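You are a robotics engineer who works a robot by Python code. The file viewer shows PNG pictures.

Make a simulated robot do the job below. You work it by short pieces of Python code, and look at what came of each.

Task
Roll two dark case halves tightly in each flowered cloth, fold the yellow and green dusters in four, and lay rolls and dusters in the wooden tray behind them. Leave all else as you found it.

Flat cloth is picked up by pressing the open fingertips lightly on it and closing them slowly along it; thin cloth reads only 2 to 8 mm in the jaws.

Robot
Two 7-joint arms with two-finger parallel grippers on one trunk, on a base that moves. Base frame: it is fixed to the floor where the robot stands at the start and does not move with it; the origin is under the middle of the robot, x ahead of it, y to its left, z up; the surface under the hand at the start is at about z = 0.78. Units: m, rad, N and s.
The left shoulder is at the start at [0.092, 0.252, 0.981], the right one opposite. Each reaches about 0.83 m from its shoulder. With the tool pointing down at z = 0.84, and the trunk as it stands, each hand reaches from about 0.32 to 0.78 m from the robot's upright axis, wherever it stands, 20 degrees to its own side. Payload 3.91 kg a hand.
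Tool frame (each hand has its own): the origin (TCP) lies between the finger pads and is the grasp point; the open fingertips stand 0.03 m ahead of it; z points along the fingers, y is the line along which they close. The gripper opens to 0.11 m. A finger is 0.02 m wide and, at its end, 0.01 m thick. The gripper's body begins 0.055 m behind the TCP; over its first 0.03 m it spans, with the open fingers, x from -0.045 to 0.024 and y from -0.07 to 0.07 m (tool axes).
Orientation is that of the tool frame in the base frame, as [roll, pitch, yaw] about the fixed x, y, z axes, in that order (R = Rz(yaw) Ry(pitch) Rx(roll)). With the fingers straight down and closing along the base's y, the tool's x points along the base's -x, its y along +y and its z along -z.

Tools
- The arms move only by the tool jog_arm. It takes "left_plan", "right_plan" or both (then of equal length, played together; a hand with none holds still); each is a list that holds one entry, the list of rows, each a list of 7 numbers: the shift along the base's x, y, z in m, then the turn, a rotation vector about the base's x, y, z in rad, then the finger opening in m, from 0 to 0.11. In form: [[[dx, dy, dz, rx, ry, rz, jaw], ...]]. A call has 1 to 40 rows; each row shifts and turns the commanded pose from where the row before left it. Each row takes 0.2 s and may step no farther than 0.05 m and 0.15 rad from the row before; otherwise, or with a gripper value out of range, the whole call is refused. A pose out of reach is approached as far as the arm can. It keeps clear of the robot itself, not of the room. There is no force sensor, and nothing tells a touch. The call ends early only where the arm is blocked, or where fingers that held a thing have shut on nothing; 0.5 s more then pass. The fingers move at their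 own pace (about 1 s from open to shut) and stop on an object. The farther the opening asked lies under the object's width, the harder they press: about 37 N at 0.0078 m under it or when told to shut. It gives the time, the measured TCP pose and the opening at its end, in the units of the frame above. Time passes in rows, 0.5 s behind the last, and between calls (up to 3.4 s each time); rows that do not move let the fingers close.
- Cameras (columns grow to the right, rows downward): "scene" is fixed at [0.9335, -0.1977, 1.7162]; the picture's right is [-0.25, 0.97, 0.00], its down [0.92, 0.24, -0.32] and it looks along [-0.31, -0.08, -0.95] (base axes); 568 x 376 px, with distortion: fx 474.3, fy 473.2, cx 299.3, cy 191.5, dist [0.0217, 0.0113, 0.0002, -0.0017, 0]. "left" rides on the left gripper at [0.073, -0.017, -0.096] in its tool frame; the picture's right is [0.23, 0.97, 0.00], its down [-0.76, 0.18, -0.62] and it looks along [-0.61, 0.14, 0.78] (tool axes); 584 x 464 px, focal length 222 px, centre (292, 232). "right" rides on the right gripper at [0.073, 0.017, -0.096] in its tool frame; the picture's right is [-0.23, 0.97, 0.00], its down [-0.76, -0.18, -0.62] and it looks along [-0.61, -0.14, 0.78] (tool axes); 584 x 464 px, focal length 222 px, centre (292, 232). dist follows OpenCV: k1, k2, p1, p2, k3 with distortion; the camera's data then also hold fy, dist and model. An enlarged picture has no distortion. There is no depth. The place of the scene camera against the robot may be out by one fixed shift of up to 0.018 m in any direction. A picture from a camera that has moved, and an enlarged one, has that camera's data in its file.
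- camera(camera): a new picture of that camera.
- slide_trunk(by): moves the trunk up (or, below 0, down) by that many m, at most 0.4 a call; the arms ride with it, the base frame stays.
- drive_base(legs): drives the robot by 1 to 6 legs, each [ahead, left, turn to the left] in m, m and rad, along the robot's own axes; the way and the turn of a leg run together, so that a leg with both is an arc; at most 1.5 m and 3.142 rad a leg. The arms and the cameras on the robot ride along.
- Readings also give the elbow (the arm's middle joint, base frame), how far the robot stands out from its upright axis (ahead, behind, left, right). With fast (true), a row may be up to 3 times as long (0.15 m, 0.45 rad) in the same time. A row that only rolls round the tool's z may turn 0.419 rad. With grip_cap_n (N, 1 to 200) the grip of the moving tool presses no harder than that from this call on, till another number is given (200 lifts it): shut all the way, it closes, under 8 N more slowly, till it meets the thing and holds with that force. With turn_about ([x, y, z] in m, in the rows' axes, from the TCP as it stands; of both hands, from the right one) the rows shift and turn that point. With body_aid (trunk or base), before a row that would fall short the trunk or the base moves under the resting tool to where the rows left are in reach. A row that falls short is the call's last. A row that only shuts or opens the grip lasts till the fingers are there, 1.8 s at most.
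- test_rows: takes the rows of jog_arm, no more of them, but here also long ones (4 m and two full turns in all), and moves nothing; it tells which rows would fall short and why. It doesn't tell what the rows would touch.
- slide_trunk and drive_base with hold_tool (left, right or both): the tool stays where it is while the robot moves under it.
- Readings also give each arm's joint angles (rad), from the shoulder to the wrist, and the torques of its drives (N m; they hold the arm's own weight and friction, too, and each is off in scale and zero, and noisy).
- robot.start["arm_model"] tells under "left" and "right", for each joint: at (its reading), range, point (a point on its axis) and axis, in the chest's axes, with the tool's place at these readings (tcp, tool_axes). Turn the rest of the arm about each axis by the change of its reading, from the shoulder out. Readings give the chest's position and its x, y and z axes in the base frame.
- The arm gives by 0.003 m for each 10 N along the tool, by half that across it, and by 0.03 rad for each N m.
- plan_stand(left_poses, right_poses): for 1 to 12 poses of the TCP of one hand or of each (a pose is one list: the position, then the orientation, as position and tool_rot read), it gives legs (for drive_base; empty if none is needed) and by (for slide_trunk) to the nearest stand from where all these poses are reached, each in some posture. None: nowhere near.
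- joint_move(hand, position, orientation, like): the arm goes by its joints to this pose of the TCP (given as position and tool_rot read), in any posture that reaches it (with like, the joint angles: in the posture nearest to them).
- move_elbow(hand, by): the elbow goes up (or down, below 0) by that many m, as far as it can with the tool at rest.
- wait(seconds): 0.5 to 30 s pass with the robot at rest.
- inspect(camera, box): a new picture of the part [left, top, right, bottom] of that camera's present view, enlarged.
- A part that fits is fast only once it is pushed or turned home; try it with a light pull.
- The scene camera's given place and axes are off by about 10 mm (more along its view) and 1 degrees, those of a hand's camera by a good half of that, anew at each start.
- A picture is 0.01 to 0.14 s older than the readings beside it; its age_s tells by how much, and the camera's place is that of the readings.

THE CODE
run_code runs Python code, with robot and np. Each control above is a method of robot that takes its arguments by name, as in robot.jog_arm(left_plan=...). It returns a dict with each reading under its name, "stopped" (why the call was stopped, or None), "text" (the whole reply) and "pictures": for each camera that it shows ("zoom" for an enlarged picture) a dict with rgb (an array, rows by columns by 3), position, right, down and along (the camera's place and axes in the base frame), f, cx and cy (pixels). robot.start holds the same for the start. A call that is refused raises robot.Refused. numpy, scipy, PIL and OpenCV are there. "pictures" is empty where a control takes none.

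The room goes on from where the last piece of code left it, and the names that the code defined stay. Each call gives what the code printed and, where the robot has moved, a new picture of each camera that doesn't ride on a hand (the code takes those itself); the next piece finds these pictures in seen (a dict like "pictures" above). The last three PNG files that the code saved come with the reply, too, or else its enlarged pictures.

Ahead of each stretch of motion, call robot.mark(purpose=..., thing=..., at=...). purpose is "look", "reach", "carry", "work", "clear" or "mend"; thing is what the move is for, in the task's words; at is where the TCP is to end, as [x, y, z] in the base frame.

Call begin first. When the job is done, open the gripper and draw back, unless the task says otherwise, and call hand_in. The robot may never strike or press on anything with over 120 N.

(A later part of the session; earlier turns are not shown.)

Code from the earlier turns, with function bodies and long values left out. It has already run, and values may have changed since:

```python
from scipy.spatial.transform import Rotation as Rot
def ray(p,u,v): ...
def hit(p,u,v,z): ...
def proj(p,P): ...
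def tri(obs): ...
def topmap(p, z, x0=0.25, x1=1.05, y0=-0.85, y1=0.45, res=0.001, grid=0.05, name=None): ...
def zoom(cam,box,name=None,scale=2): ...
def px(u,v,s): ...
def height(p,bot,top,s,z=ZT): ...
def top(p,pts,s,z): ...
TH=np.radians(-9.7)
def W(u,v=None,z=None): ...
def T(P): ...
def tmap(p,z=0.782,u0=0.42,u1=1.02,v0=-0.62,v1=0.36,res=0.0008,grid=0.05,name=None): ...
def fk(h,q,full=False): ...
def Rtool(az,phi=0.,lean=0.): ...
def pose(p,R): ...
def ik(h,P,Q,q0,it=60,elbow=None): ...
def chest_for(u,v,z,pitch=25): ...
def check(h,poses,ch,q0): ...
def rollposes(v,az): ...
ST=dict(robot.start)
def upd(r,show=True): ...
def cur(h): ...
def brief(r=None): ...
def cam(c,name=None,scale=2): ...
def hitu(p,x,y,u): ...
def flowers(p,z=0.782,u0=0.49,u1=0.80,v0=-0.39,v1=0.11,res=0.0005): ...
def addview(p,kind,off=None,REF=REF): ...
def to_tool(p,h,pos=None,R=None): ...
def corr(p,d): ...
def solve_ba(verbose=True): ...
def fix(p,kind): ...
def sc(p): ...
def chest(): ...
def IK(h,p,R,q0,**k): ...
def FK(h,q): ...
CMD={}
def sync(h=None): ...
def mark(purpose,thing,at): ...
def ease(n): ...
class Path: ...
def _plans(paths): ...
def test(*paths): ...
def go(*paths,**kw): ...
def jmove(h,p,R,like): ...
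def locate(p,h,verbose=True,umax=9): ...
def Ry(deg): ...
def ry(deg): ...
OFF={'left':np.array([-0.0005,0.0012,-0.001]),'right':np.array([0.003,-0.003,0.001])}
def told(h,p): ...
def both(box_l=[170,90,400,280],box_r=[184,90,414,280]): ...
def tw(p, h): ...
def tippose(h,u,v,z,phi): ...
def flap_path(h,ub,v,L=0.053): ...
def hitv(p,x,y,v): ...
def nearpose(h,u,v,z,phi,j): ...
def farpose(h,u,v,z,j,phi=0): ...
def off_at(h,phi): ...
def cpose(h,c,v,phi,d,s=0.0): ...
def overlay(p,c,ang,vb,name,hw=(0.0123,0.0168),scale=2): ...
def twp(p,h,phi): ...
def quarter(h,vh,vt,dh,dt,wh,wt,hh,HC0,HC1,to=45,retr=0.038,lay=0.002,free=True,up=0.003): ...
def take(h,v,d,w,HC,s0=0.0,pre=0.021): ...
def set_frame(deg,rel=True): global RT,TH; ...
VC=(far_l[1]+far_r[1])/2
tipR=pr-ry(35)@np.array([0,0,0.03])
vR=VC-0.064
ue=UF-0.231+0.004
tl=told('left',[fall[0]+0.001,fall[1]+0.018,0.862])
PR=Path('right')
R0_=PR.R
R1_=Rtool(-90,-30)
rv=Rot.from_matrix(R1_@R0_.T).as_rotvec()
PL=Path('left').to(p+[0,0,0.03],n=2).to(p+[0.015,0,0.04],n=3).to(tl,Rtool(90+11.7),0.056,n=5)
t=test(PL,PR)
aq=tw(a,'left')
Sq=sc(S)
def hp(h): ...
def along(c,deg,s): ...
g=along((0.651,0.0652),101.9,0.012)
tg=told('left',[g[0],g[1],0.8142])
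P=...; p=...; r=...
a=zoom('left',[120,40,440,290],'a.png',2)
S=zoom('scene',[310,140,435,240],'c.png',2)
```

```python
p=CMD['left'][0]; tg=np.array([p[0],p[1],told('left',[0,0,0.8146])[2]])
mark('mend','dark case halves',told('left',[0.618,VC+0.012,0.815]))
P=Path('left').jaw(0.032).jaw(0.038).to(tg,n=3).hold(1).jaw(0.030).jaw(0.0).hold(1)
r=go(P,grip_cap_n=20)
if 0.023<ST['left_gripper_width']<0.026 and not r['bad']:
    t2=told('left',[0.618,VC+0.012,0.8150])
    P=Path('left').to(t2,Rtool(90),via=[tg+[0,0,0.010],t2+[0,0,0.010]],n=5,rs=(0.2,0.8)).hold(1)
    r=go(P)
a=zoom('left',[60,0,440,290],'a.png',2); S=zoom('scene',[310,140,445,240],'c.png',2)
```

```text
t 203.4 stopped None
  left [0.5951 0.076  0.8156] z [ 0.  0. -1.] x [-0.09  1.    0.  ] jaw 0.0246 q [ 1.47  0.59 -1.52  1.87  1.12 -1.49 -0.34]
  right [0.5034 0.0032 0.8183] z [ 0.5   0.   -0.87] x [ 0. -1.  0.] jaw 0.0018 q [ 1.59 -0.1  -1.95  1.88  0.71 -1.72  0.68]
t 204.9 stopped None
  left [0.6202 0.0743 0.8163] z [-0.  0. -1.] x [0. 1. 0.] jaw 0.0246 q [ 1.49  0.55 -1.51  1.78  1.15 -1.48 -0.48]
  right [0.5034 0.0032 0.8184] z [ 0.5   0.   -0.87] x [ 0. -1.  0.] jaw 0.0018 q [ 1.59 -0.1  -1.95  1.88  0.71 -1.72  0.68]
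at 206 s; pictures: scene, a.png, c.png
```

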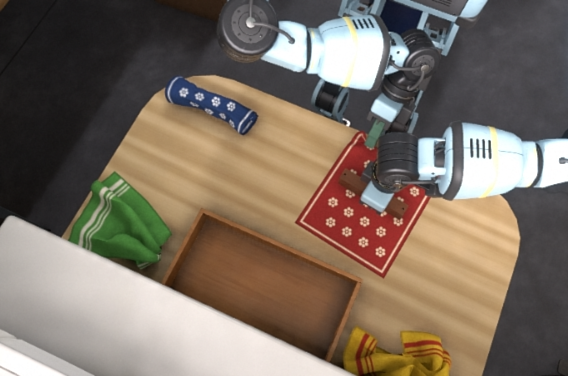

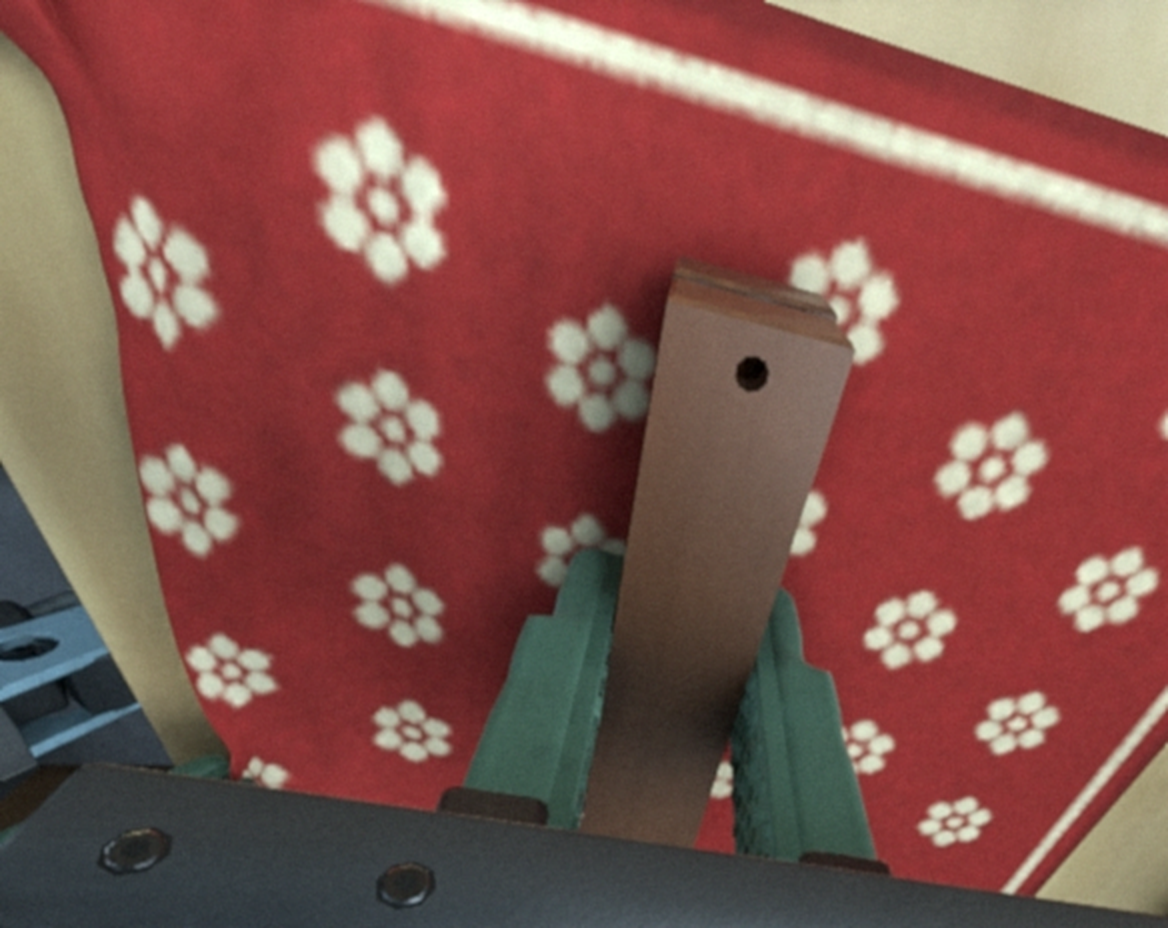

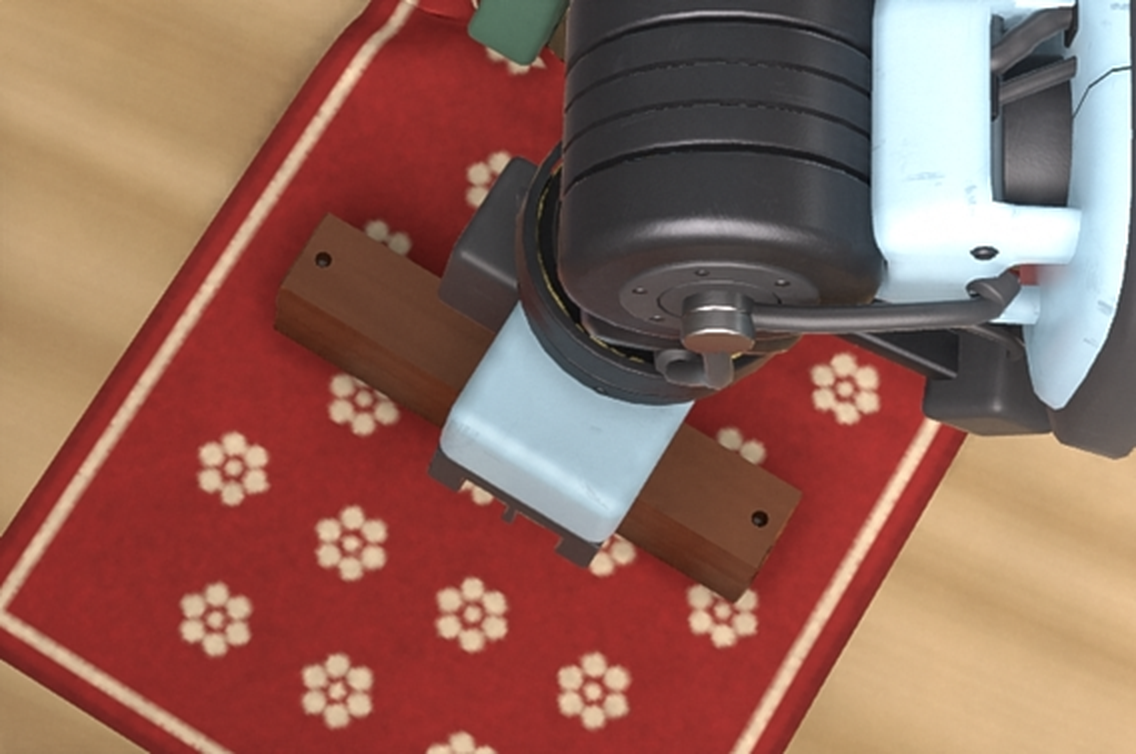

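```python
mark('reach','red flowered cloth',[0.525,VC+0.066,0.812])
p=CMD['left'][0]; tl=told('left',[0.524,VC+0.066,0.85])
P=Path('left').jaw(0.034).jaw(0.046).to(tl,Rtool(90),0.036,via=[p+[0,0,0.085],[0.56,VC+0.07,0.895],tl+[0,0,0.02]],js=(0.5,0.9),n=8)
t=test(P)
if 'every row is in reach' in t['text']:
    r=go(P)
    a=zoom('left',[150,60,420,290],'a.png',2); b=zoom('right',[180,100,440,290],'b.png',2); S=zoom('scene',[330,110,460,220],'c.png',2)
    tmap(tw(a,'left'),0.783,0.46,0.66,0.0,0.2,0.0002,0.01,'b.png')
```

```text
left rows 10 max step 0.026 0.0
every row is in reach
t 208.6 stopped None
  left [0.5263 0.1286 0.8517] z [ 0.  0. -1.] x [-0.  1.  0.] jaw 0.0353 q [ 1.47  0.85 -1.5   2.2   1.14 -1.52 -0.36]
  right [0.5035 0.0031 0.8184] z [ 0.5   0.   -0.87] x [ 0. -1.  0.] jaw 0.0018 q [ 1.59 -0.1  -1.95  1.88  0.71 -1.71  0.68]
at 209 s; pictures: scene, a.png, c.png, b.png
```

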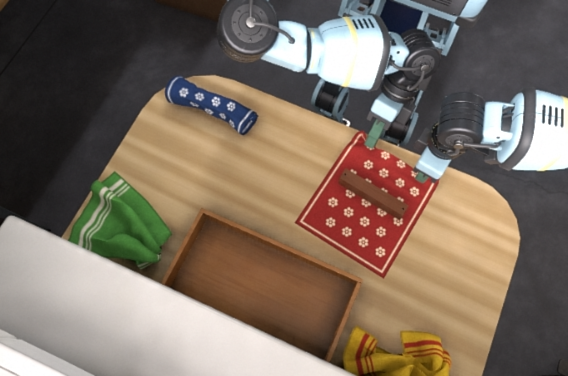

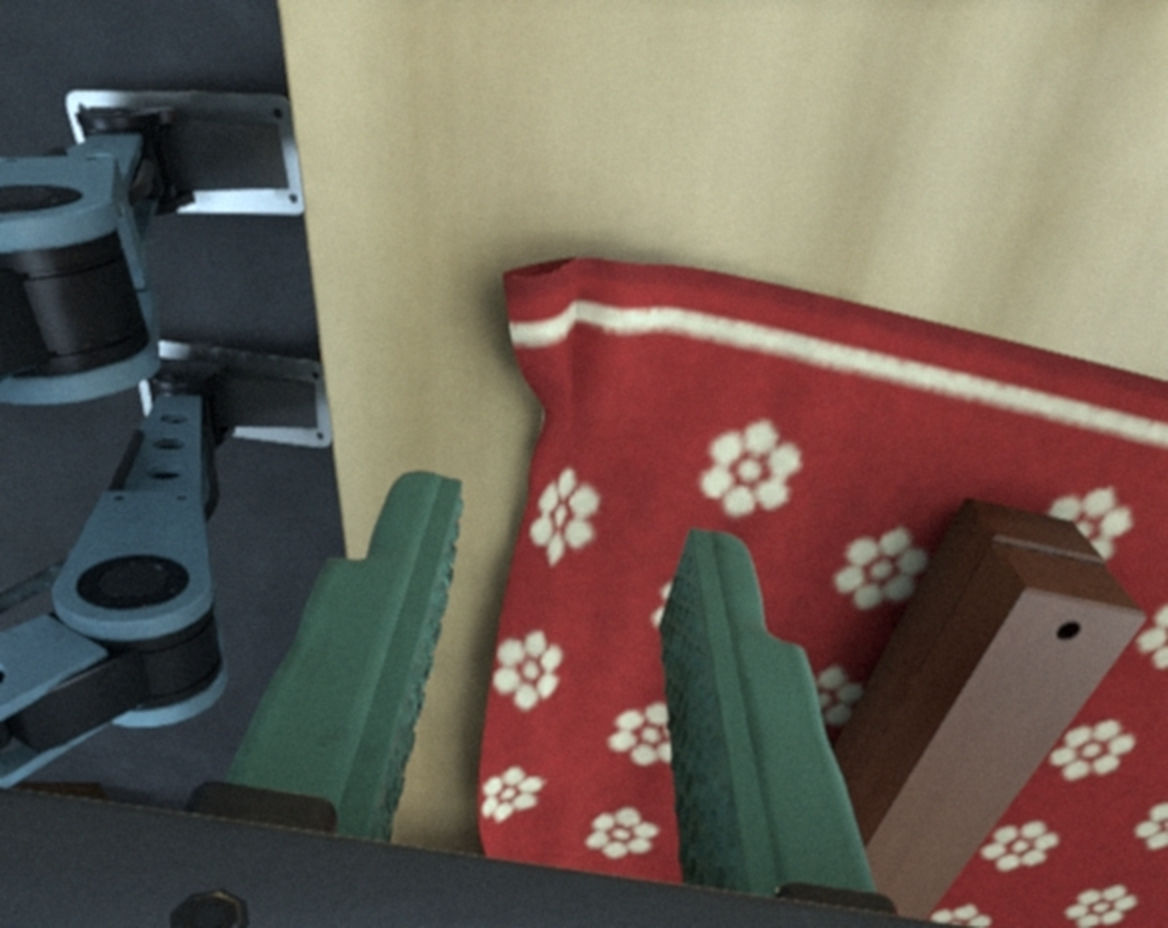

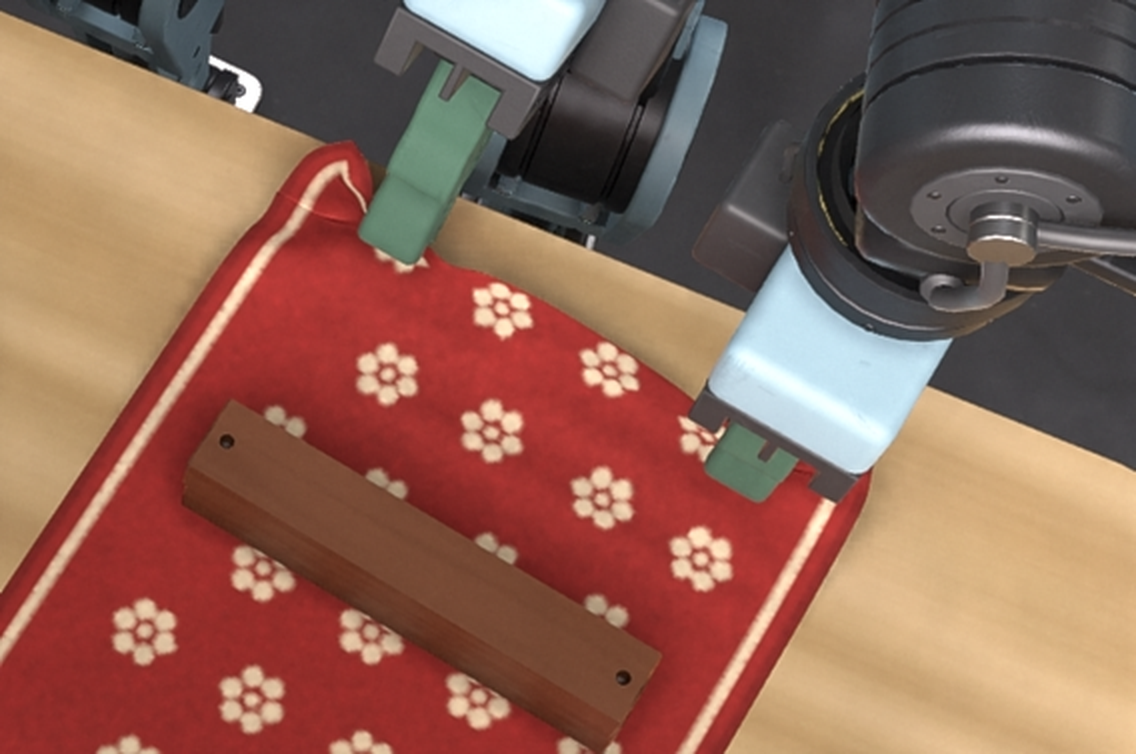

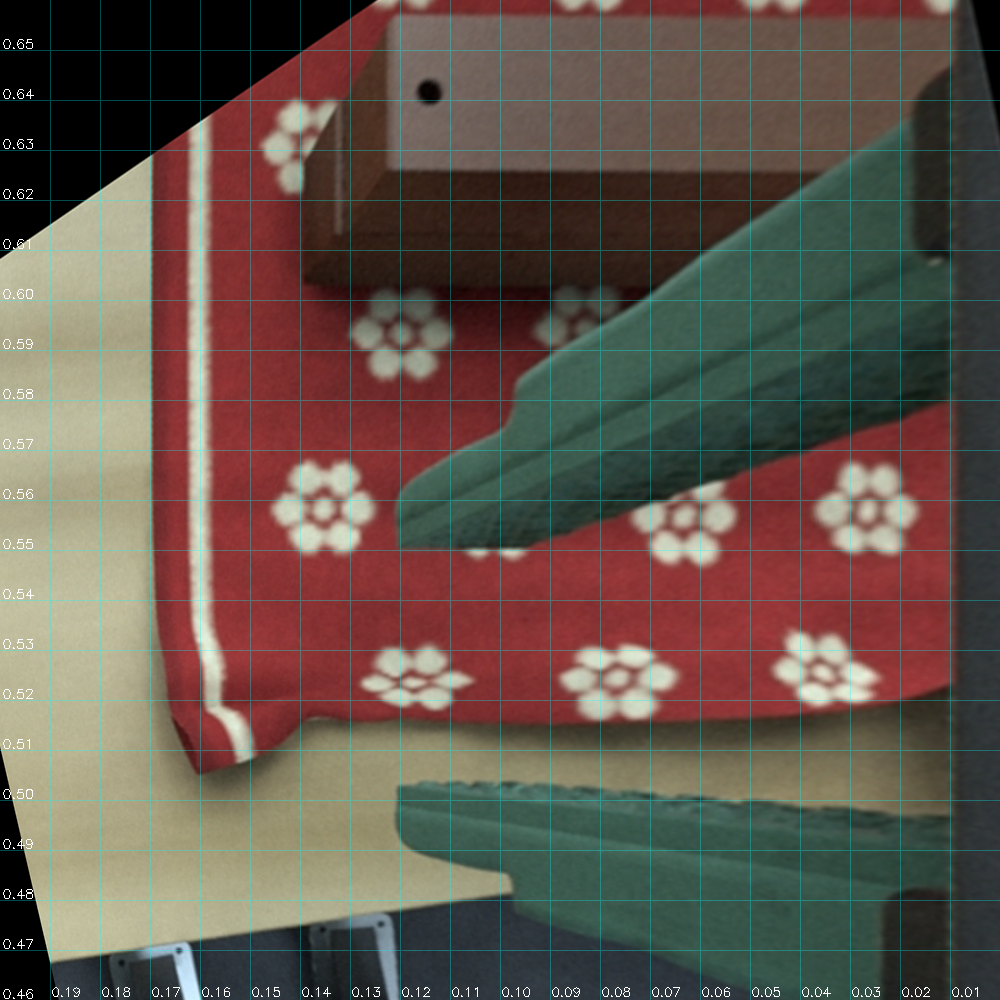

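```python
t=told('left',[0.5245,VC+0.064,0.8108])
P=Path('left').to(t+[0,0,0.010],j=0.029,n=3).to(t,n=2).hold(1)
for j in [0.0245,0.021,0.017,0.013,0.009,0.005]: P.add(P.p+[0.0016,0,0],j=j)
P.jaw(0.0,2)
r=go(P,grip_cap_n=24); a,b=both()
```

```text
dev left [-0.0002 -0.0008  0.0016] 0.002
t 212.7 stopped None
  left [0.5364 0.126  0.813 ] z [-0.  0. -1.] x [0. 1. 0.] jaw 0.002 q [ 1.44  0.81 -1.56  2.1   1.08 -1.45 -0.4 ]
  right [0.5033 0.0032 0.8184] z [ 0.5   0.   -0.87] x [ 0. -1.  0.] jaw 0.0018 q [ 1.59 -0.1  -1.95  1.88  0.71 -1.72  0.68]
at 213 s; pictures: scene, a.png, b.png
```

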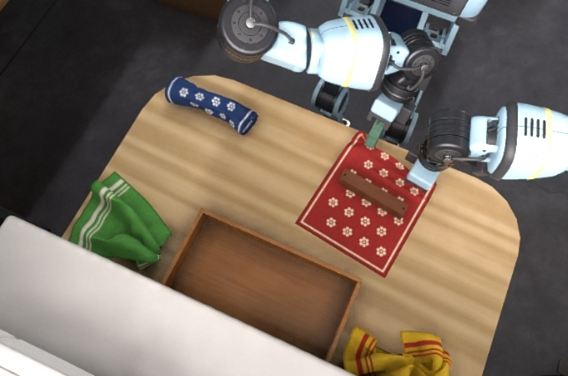

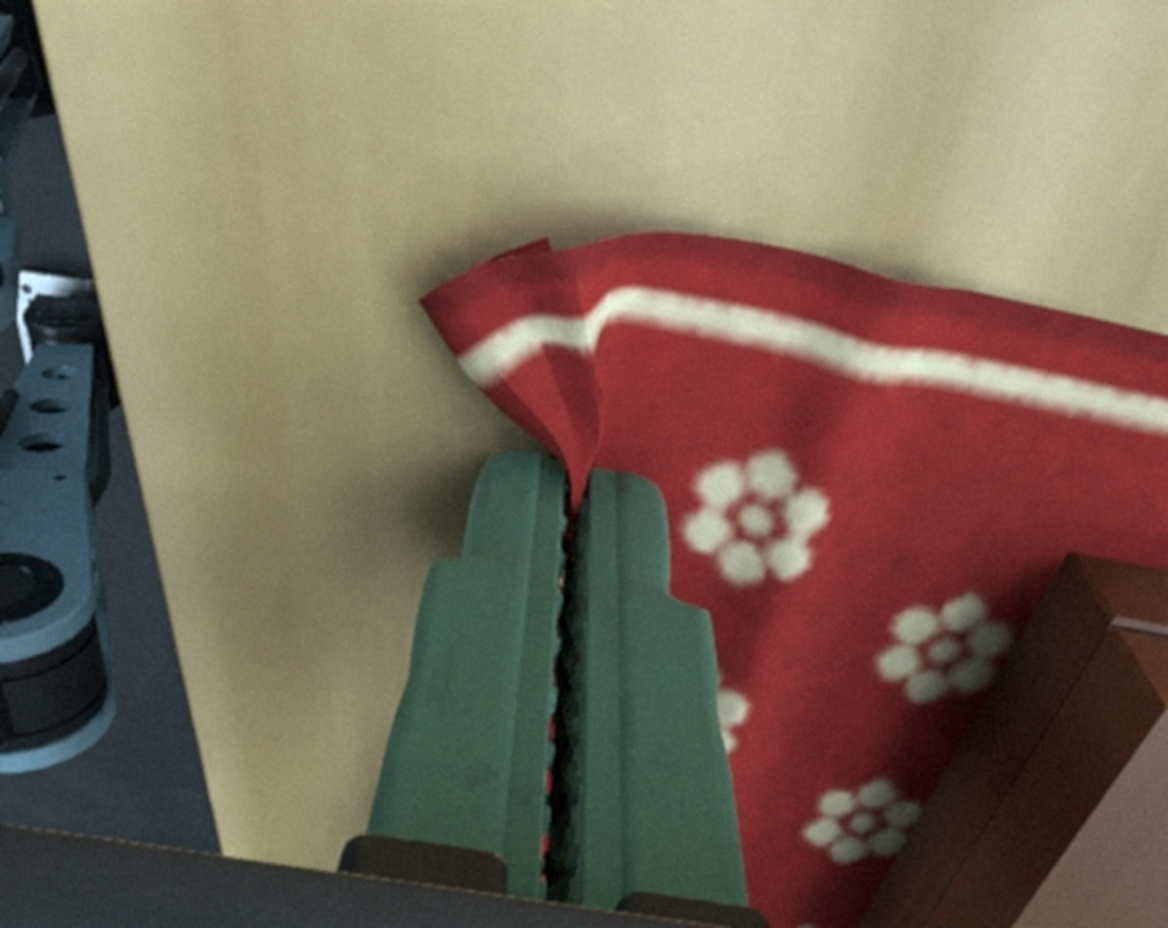

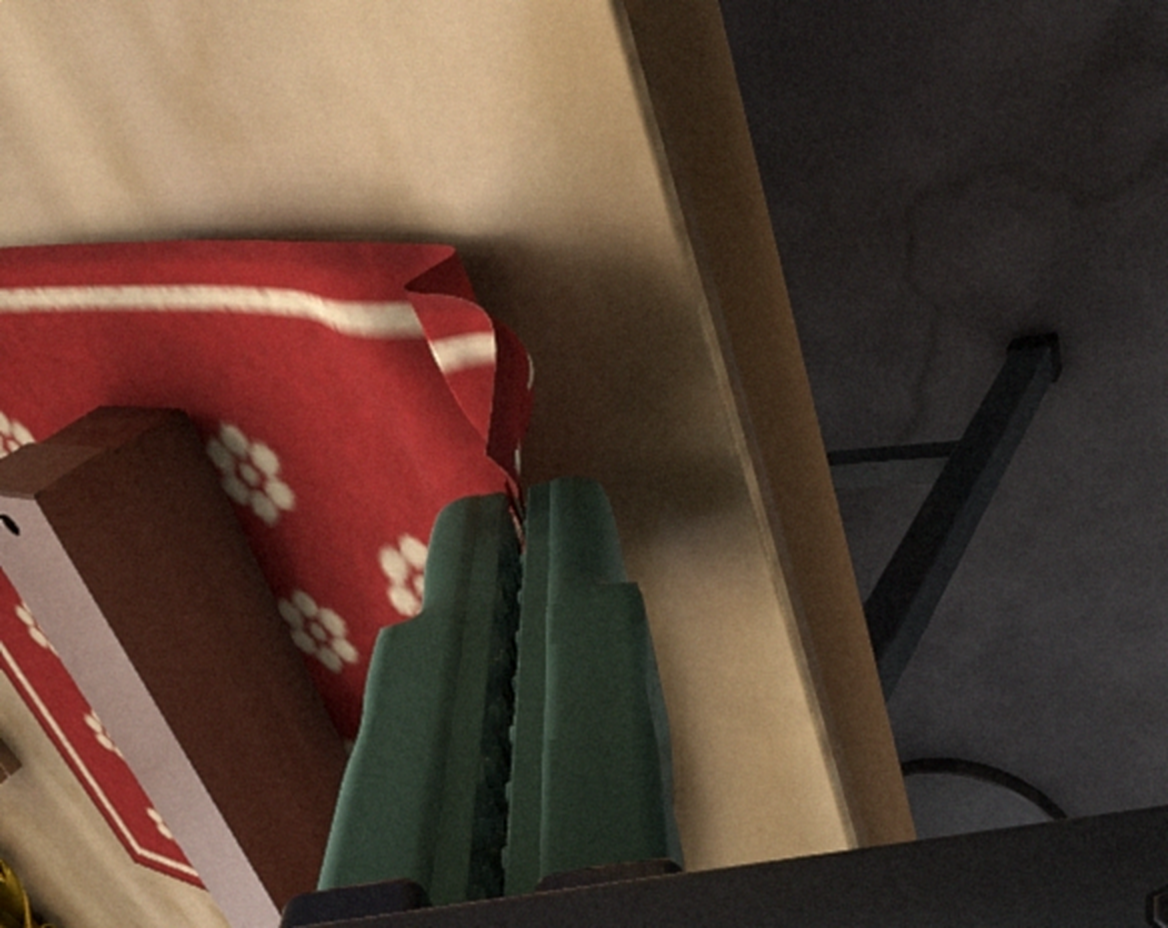

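```python
brief()
print(CMD)
print(OFF)
pl=cam('left','l.png'); pr=cam('right','r.png')
z=zoom('scene',[270,30,440,160],'z.png')
```

```text
t 212.7 stopped None
  left [0.5364 0.126  0.813 ] z [-0.  0. -1.] x [0. 1. 0.] jaw 0.002 q [ 1.44  0.81 -1.56  2.1   1.08 -1.45 -0.4 ]
  right [0.5033 0.0032 0.8184] z [ 0.5   0.   -0.87] x [ 0. -1.  0.] jaw 0.0018 q [ 1.59 -0.1  -1.95  1.88  0.71 -1.72  0.68]
{'left': [array([0.5365, 0.1268, 0.8114]), array([[ 0.314 ,  0.9494, -0.    ],
       [ 0.9494, -0.314 ,  0.    ],
       [-0.    ,  0.    , -1.    ]]), 0.0], 'right': [array([0.504 , 0.0027, 0.8183]), array([[-0.314 , -0.8222,  0.4747],
       [-0.9494,  0.2719, -0.157 ],
       [ 0.    , -0.5   , -0.866 ]]), 0.0]}
{'left': array([-0.0024,  0.0008, -0.0006]), 'right': array([ 0.0039, -0.0031,  0.0012])}
at 214 s; pictures: l.png, r.png, z.png
```

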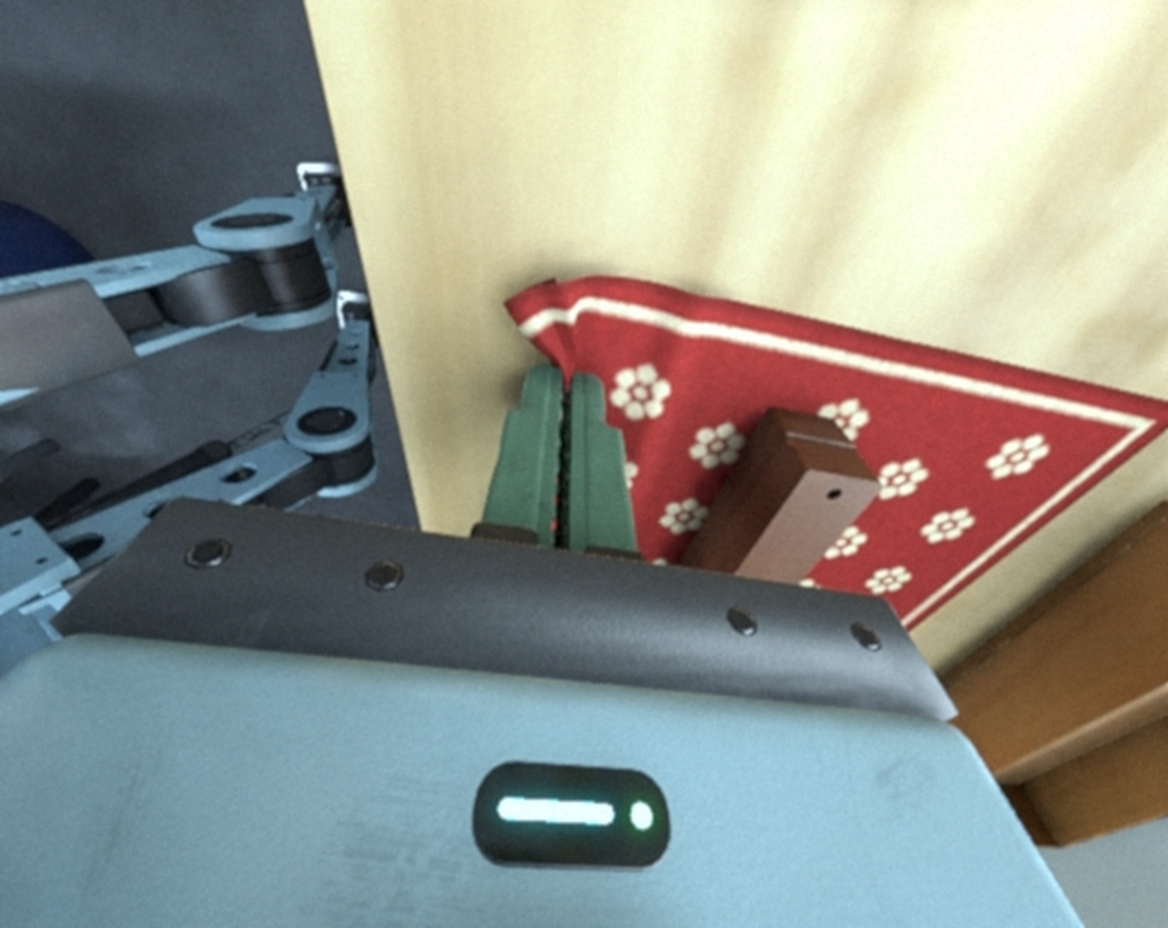

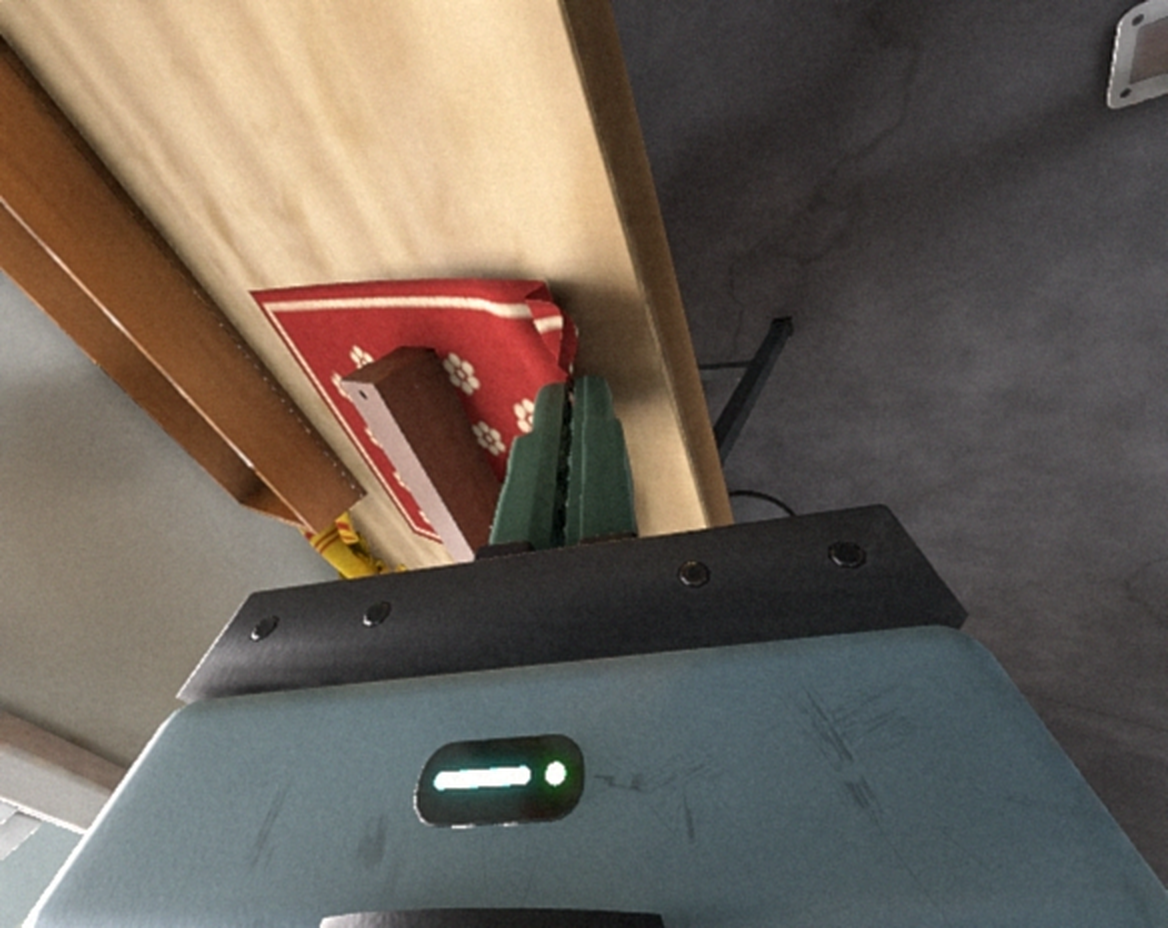

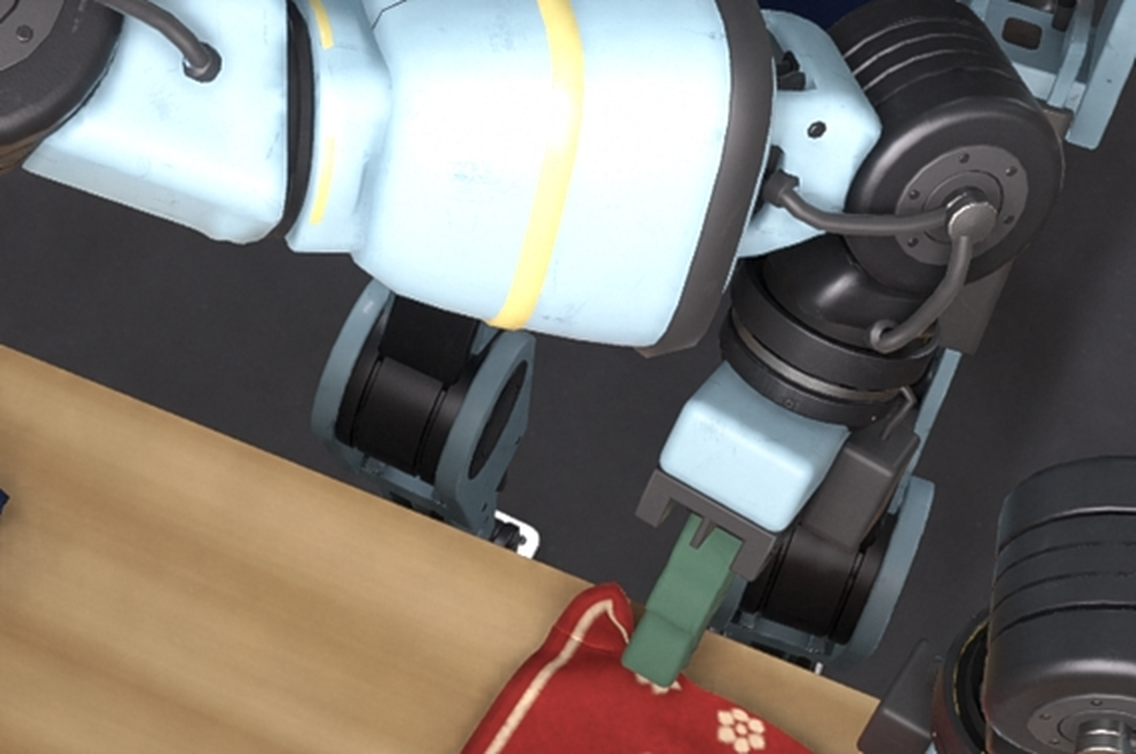

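```python
a=zoom('left',[290,160,480,310]); b=zoom('right',[130,130,320,290])
overlay(tw(a,'left'),(0.617,0.7977),0,0.064,'a.png')
overlay(twp(b,'right',-30),(0.617,0.7977),0,0.064,'b.png')
```

```text
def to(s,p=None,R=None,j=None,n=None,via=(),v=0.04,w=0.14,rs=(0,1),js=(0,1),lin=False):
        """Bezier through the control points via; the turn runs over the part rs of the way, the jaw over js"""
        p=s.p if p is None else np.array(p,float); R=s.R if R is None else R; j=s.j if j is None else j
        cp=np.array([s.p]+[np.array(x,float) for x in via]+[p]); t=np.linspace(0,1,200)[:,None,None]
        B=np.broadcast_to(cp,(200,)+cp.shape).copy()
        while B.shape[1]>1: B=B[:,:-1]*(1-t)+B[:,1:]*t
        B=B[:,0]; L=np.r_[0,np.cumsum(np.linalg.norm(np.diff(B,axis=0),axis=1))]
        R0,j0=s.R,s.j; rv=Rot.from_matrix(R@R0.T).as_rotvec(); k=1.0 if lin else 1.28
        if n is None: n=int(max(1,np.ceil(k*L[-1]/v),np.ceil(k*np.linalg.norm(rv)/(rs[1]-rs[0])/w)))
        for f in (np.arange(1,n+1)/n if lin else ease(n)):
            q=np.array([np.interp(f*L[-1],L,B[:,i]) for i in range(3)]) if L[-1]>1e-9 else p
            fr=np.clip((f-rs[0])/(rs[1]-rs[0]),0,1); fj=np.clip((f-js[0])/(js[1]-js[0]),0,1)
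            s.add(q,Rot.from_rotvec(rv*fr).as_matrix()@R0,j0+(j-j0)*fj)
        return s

at 214 s; pictures: a.png, b.png
```

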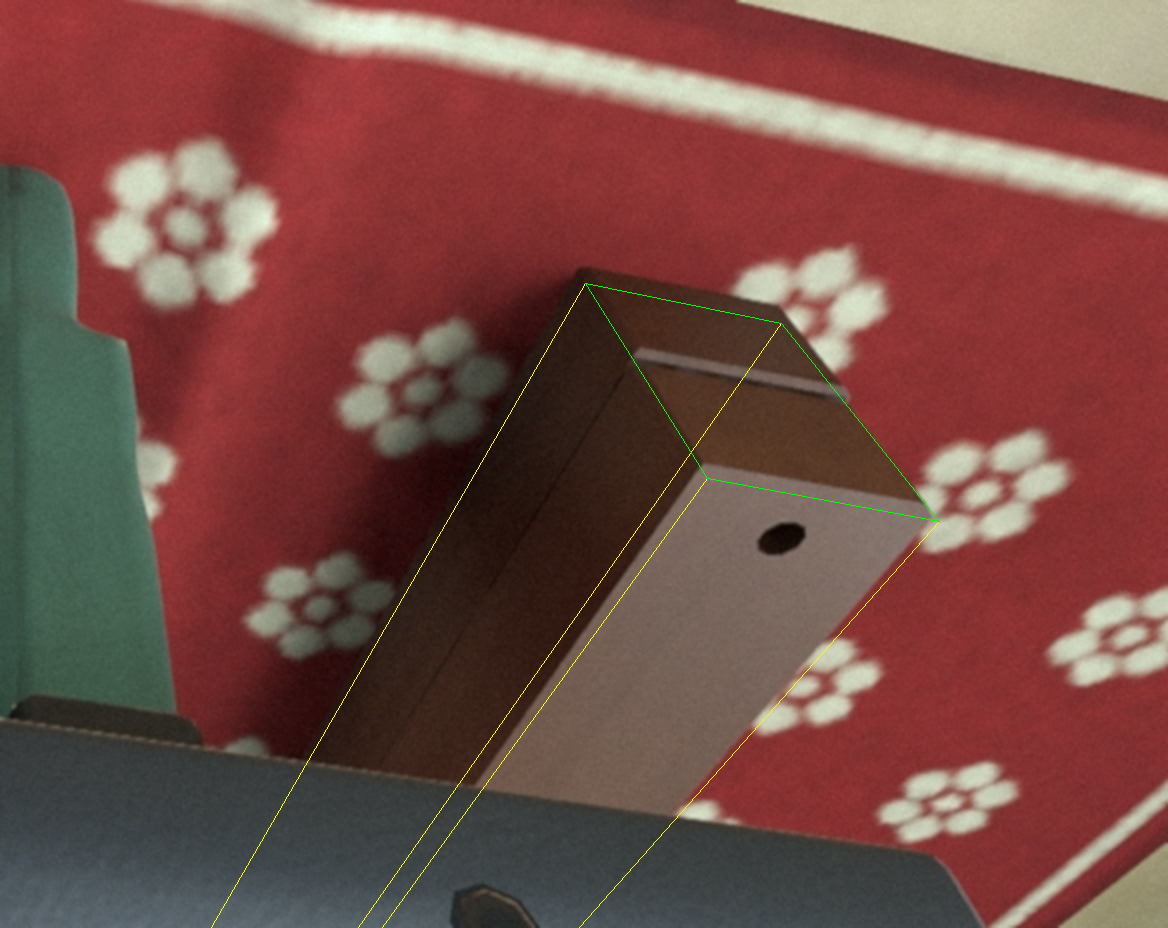

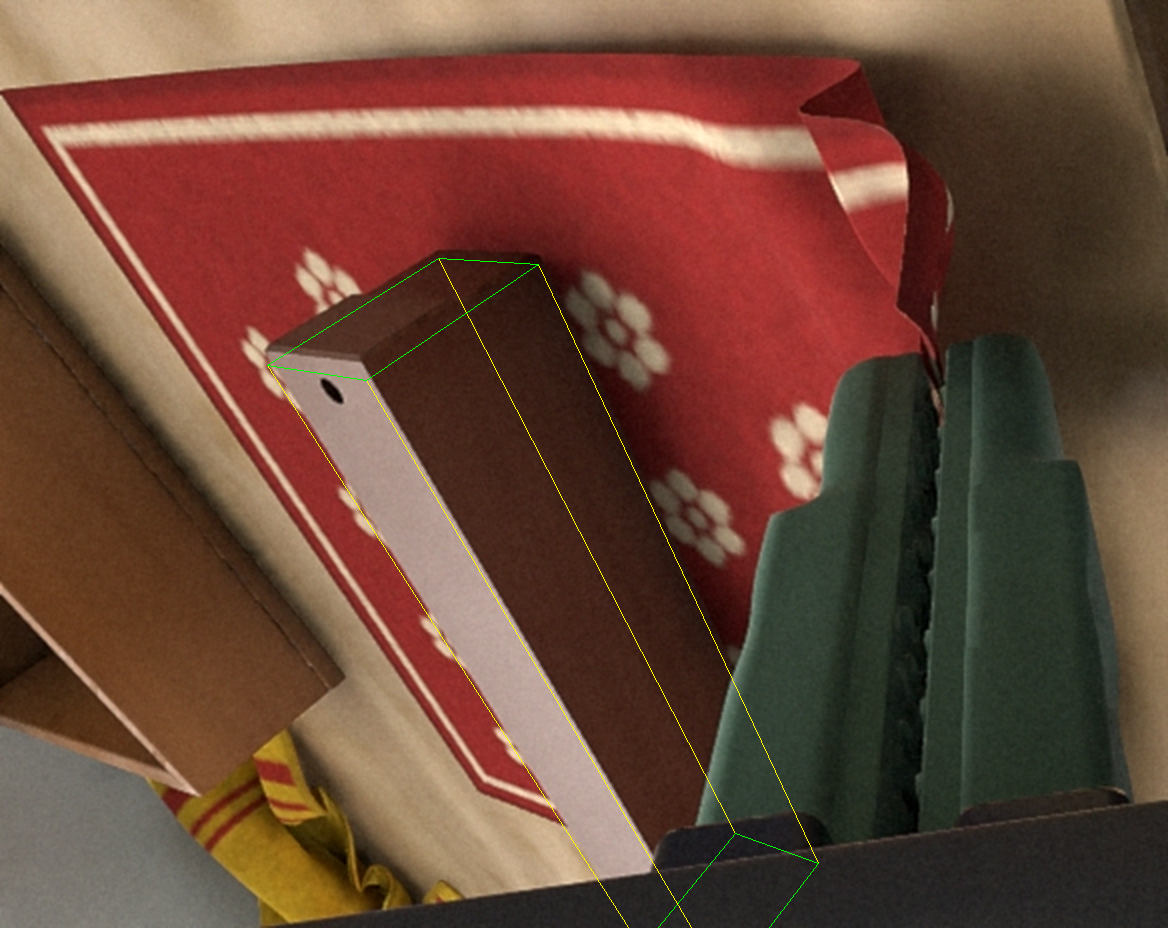

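```python
ub=0.6047; VC=0.065
def mk(h,v,pts):
    P=Path(h)
    for x,z,f in pts: P.add(*tippose(h,ub+x/1000,v,0.7805+z/1000,f))
    return P.hold(1)
ptsL=[(-66,10,2),(-59,25,6),(-48,39,11),(-34,50,17),(-18,55,22),(-2,55,27),(13,53,31),(25,49,34),(32,46,36)]
for fe in (36,30,24,18):
    ptsR=[(x,z,-30+(fe+30)*k) for (x,z),k in zip([(-76,23),(-67,37),(-54,50),(-38,59),(-20,63),(-1,62),(17,58),(33,51),(42,45)],[0.09,0.21,0.335,0.46,0.585,0.71,0.83,0.93,1.0])]
    PL=mk('left',0.1268,ptsL); PR=mk('right',0.000,ptsR)
    print(fe, IK('right',PR.p,PR.R,ST['right_joint angles']))
    test(PL,PR)
```

```text
36 (array([ 1.6178, -0.1768, -1.5133,  0.5988,  1.7858, -1.7417, -0.6385]), 0.0, 0.22, array([ 0.5732, -0.2217,  1.0743]))
left rows 10 max step 0.02 0.105
right rows 10 max step 0.023 0.144
every row is in reach
30 (array([ 1.6389, -0.0905, -1.5524,  0.8205,  1.7613, -1.6481, -0.5168]), 0.0, 0.31, array([ 0.585 , -0.2483,  1.0776]))
left rows 10 max step 0.02 0.105
right rows 10 max step 0.023 0.131
every row is in reach
24 (array([ 1.657 , -0.0343, -1.5763,  0.9844,  1.7019, -1.5754, -0.4153]), 0.0, 0.37, array([ 0.592 , -0.266 ,  1.0817]))
left rows 10 max step 0.02 0.105
right rows 10 max step 0.023 0.118
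every row is in reach
18 (array([ 1.6727,  0.0061, -1.597 ,  1.12  ,  1.6253, -1.5183, -0.3192]), 0.0, 0.41, array([ 0.5966, -0.2789,  1.0857]))
left rows 10 max step 0.02 0.105
right rows 10 max step 0.022 0.105
every row is in reach
at 214 s; pictures: scene
```

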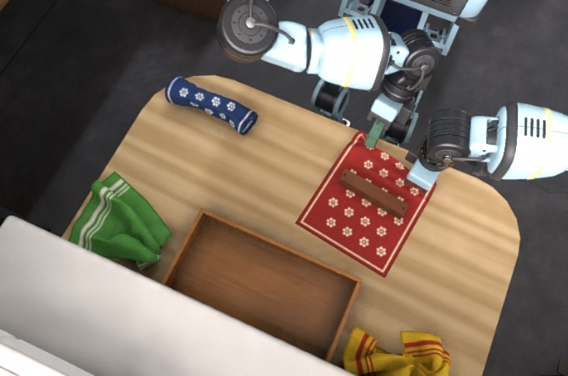

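```python
fe=32
ptsR=[(x,z,-30+(fe+30)*k) for (x,z),k in zip([(-76,23),(-67,37),(-54,50),(-38,59),(-20,63),(-1,62),(17,58),(33,51),(42,45)],[0.09,0.21,0.335,0.46,0.585,0.71,0.83,0.93,1.0])]
PL=mk('left',0.1268,ptsL); PR=mk('right',0.000,ptsR)
mark('work','red flowered cloth',PR.p)
r=go(PL,PR)
a,b=both()
z=zoom('scene',[290,110,450,290],'z.png')
```

```text
t 215.9 stopped None
  left [0.6563 0.125  0.8523] z [-0.59 -0.   -0.81] x [-0.  1.  0.] jaw 0.002 q [ 1.64  0.33 -1.56  1.05  1.71 -1.86 -0.96]
  right [0.6583 0.0033 0.8499] z [-0.53  0.   -0.85] x [ 0. -1. -0.] jaw 0.0018 q [ 1.59 -0.12 -1.45  0.76  1.68 -1.71 -0.55]
at 216 s; pictures: scene, a.png, b.png, z.png
```

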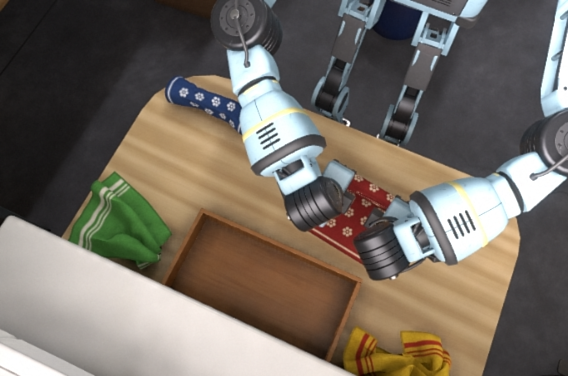

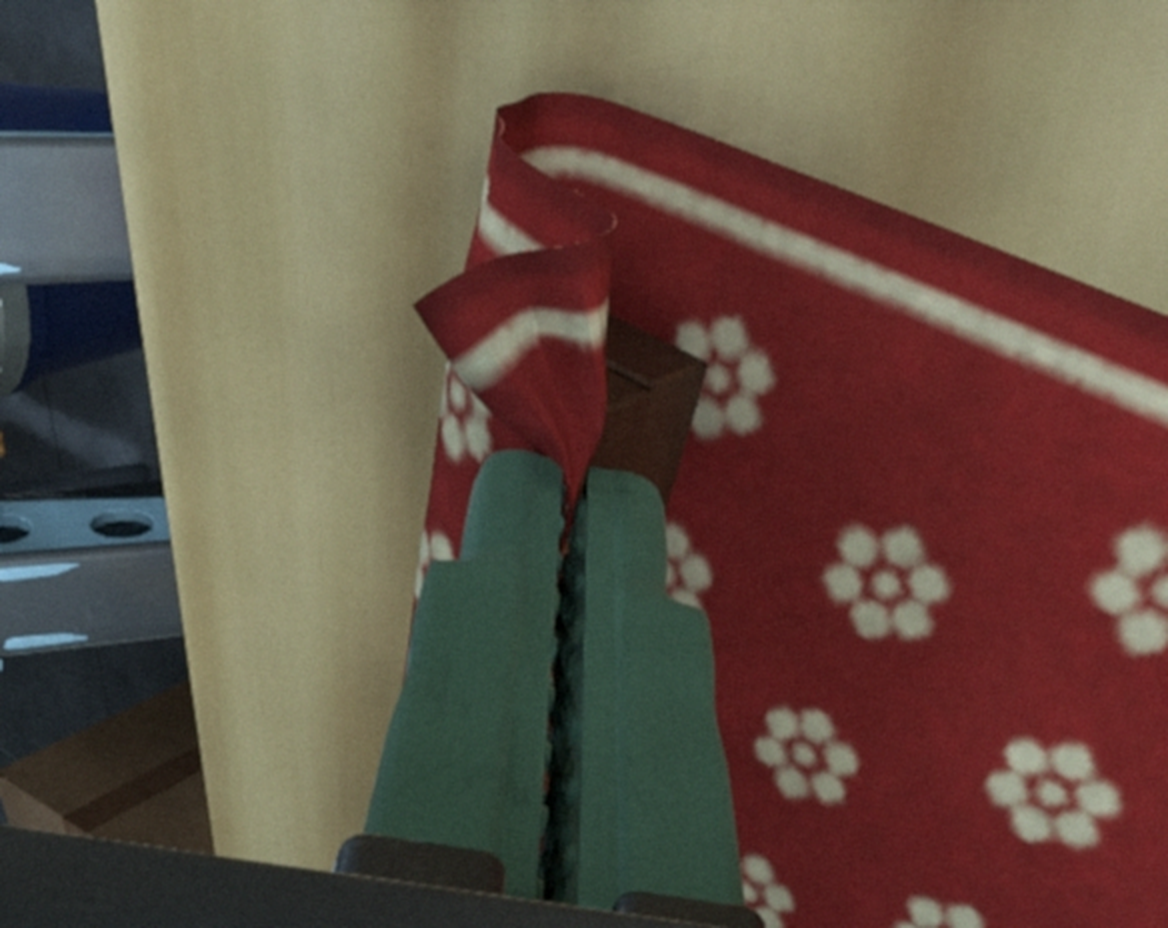

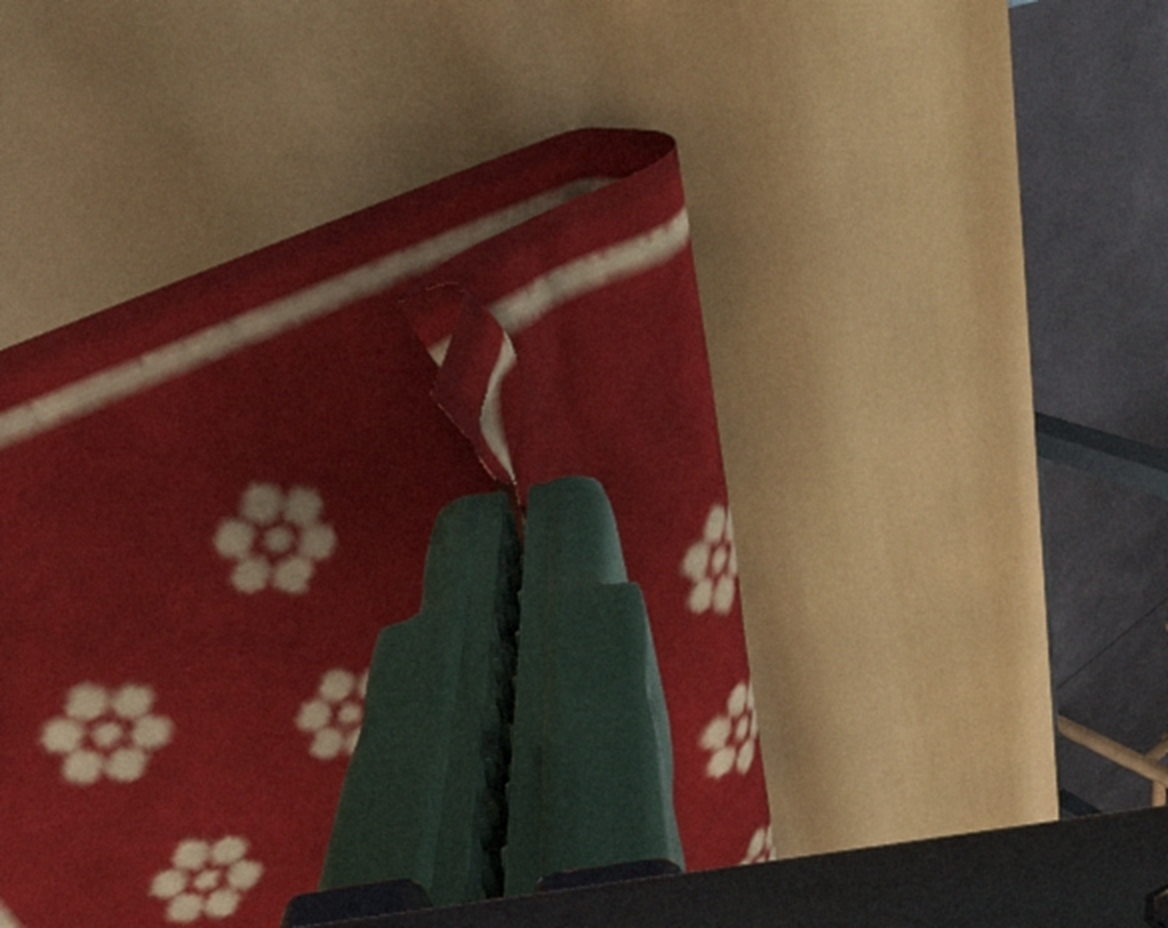

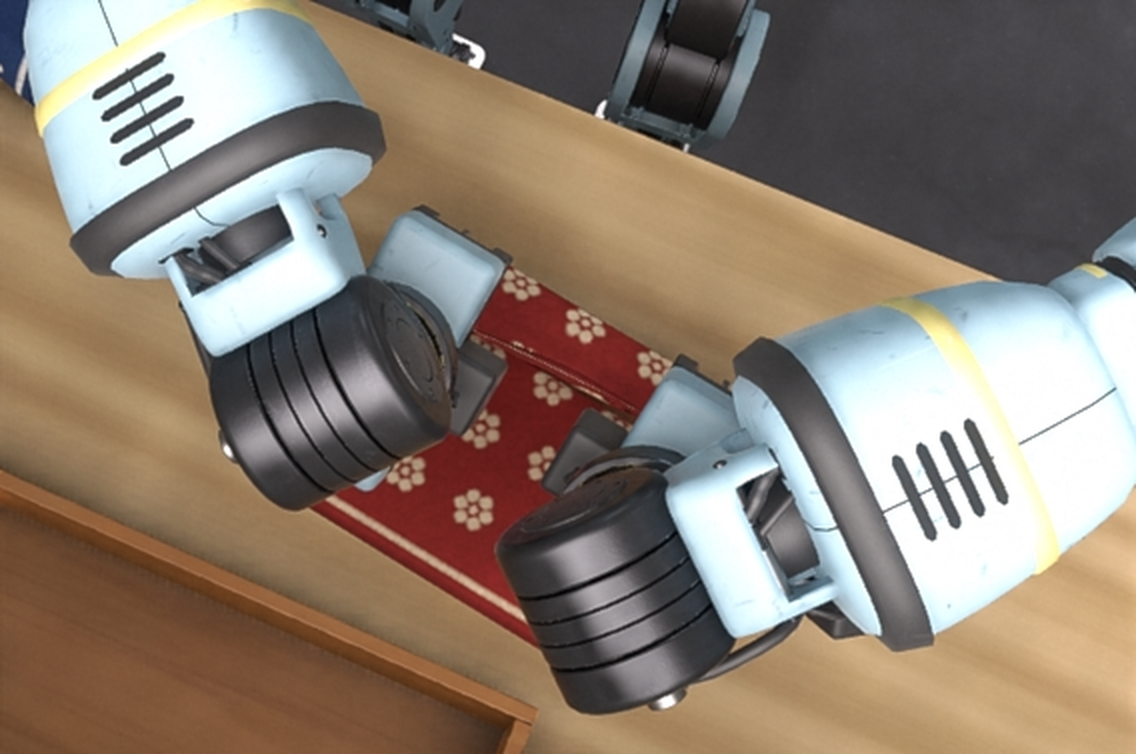

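```python
overlay(twp(a,'left',36),(0.617,0.7977),0,VC,'a.png')
overlay(twp(b,'right',32),(0.617,0.7977),0,VC,'b.png')
A=twp(a,'left',36); B=twp(b,'right',32)
print('left fold', hitv(A,*px(498,110,2),0.168), hitv(A,*px(540,92,2),0.168))
print('right fold', hitv(B,*px(675,145,2),-0.040), hitv(B,*px(590,128,2),-0.040))
print('top front corner', hitv(A,*px(705,363,2),0.138))
```

```text
left fold [0.6042 0.168  0.8135] [0.5976 0.168  0.7962]
right fold [ 0.6075 -0.04    0.8173] [ 0.6054 -0.04    0.7928]
top front corner [0.6294 0.138  0.7847]
at 216 s; pictures: a.png, b.png
```

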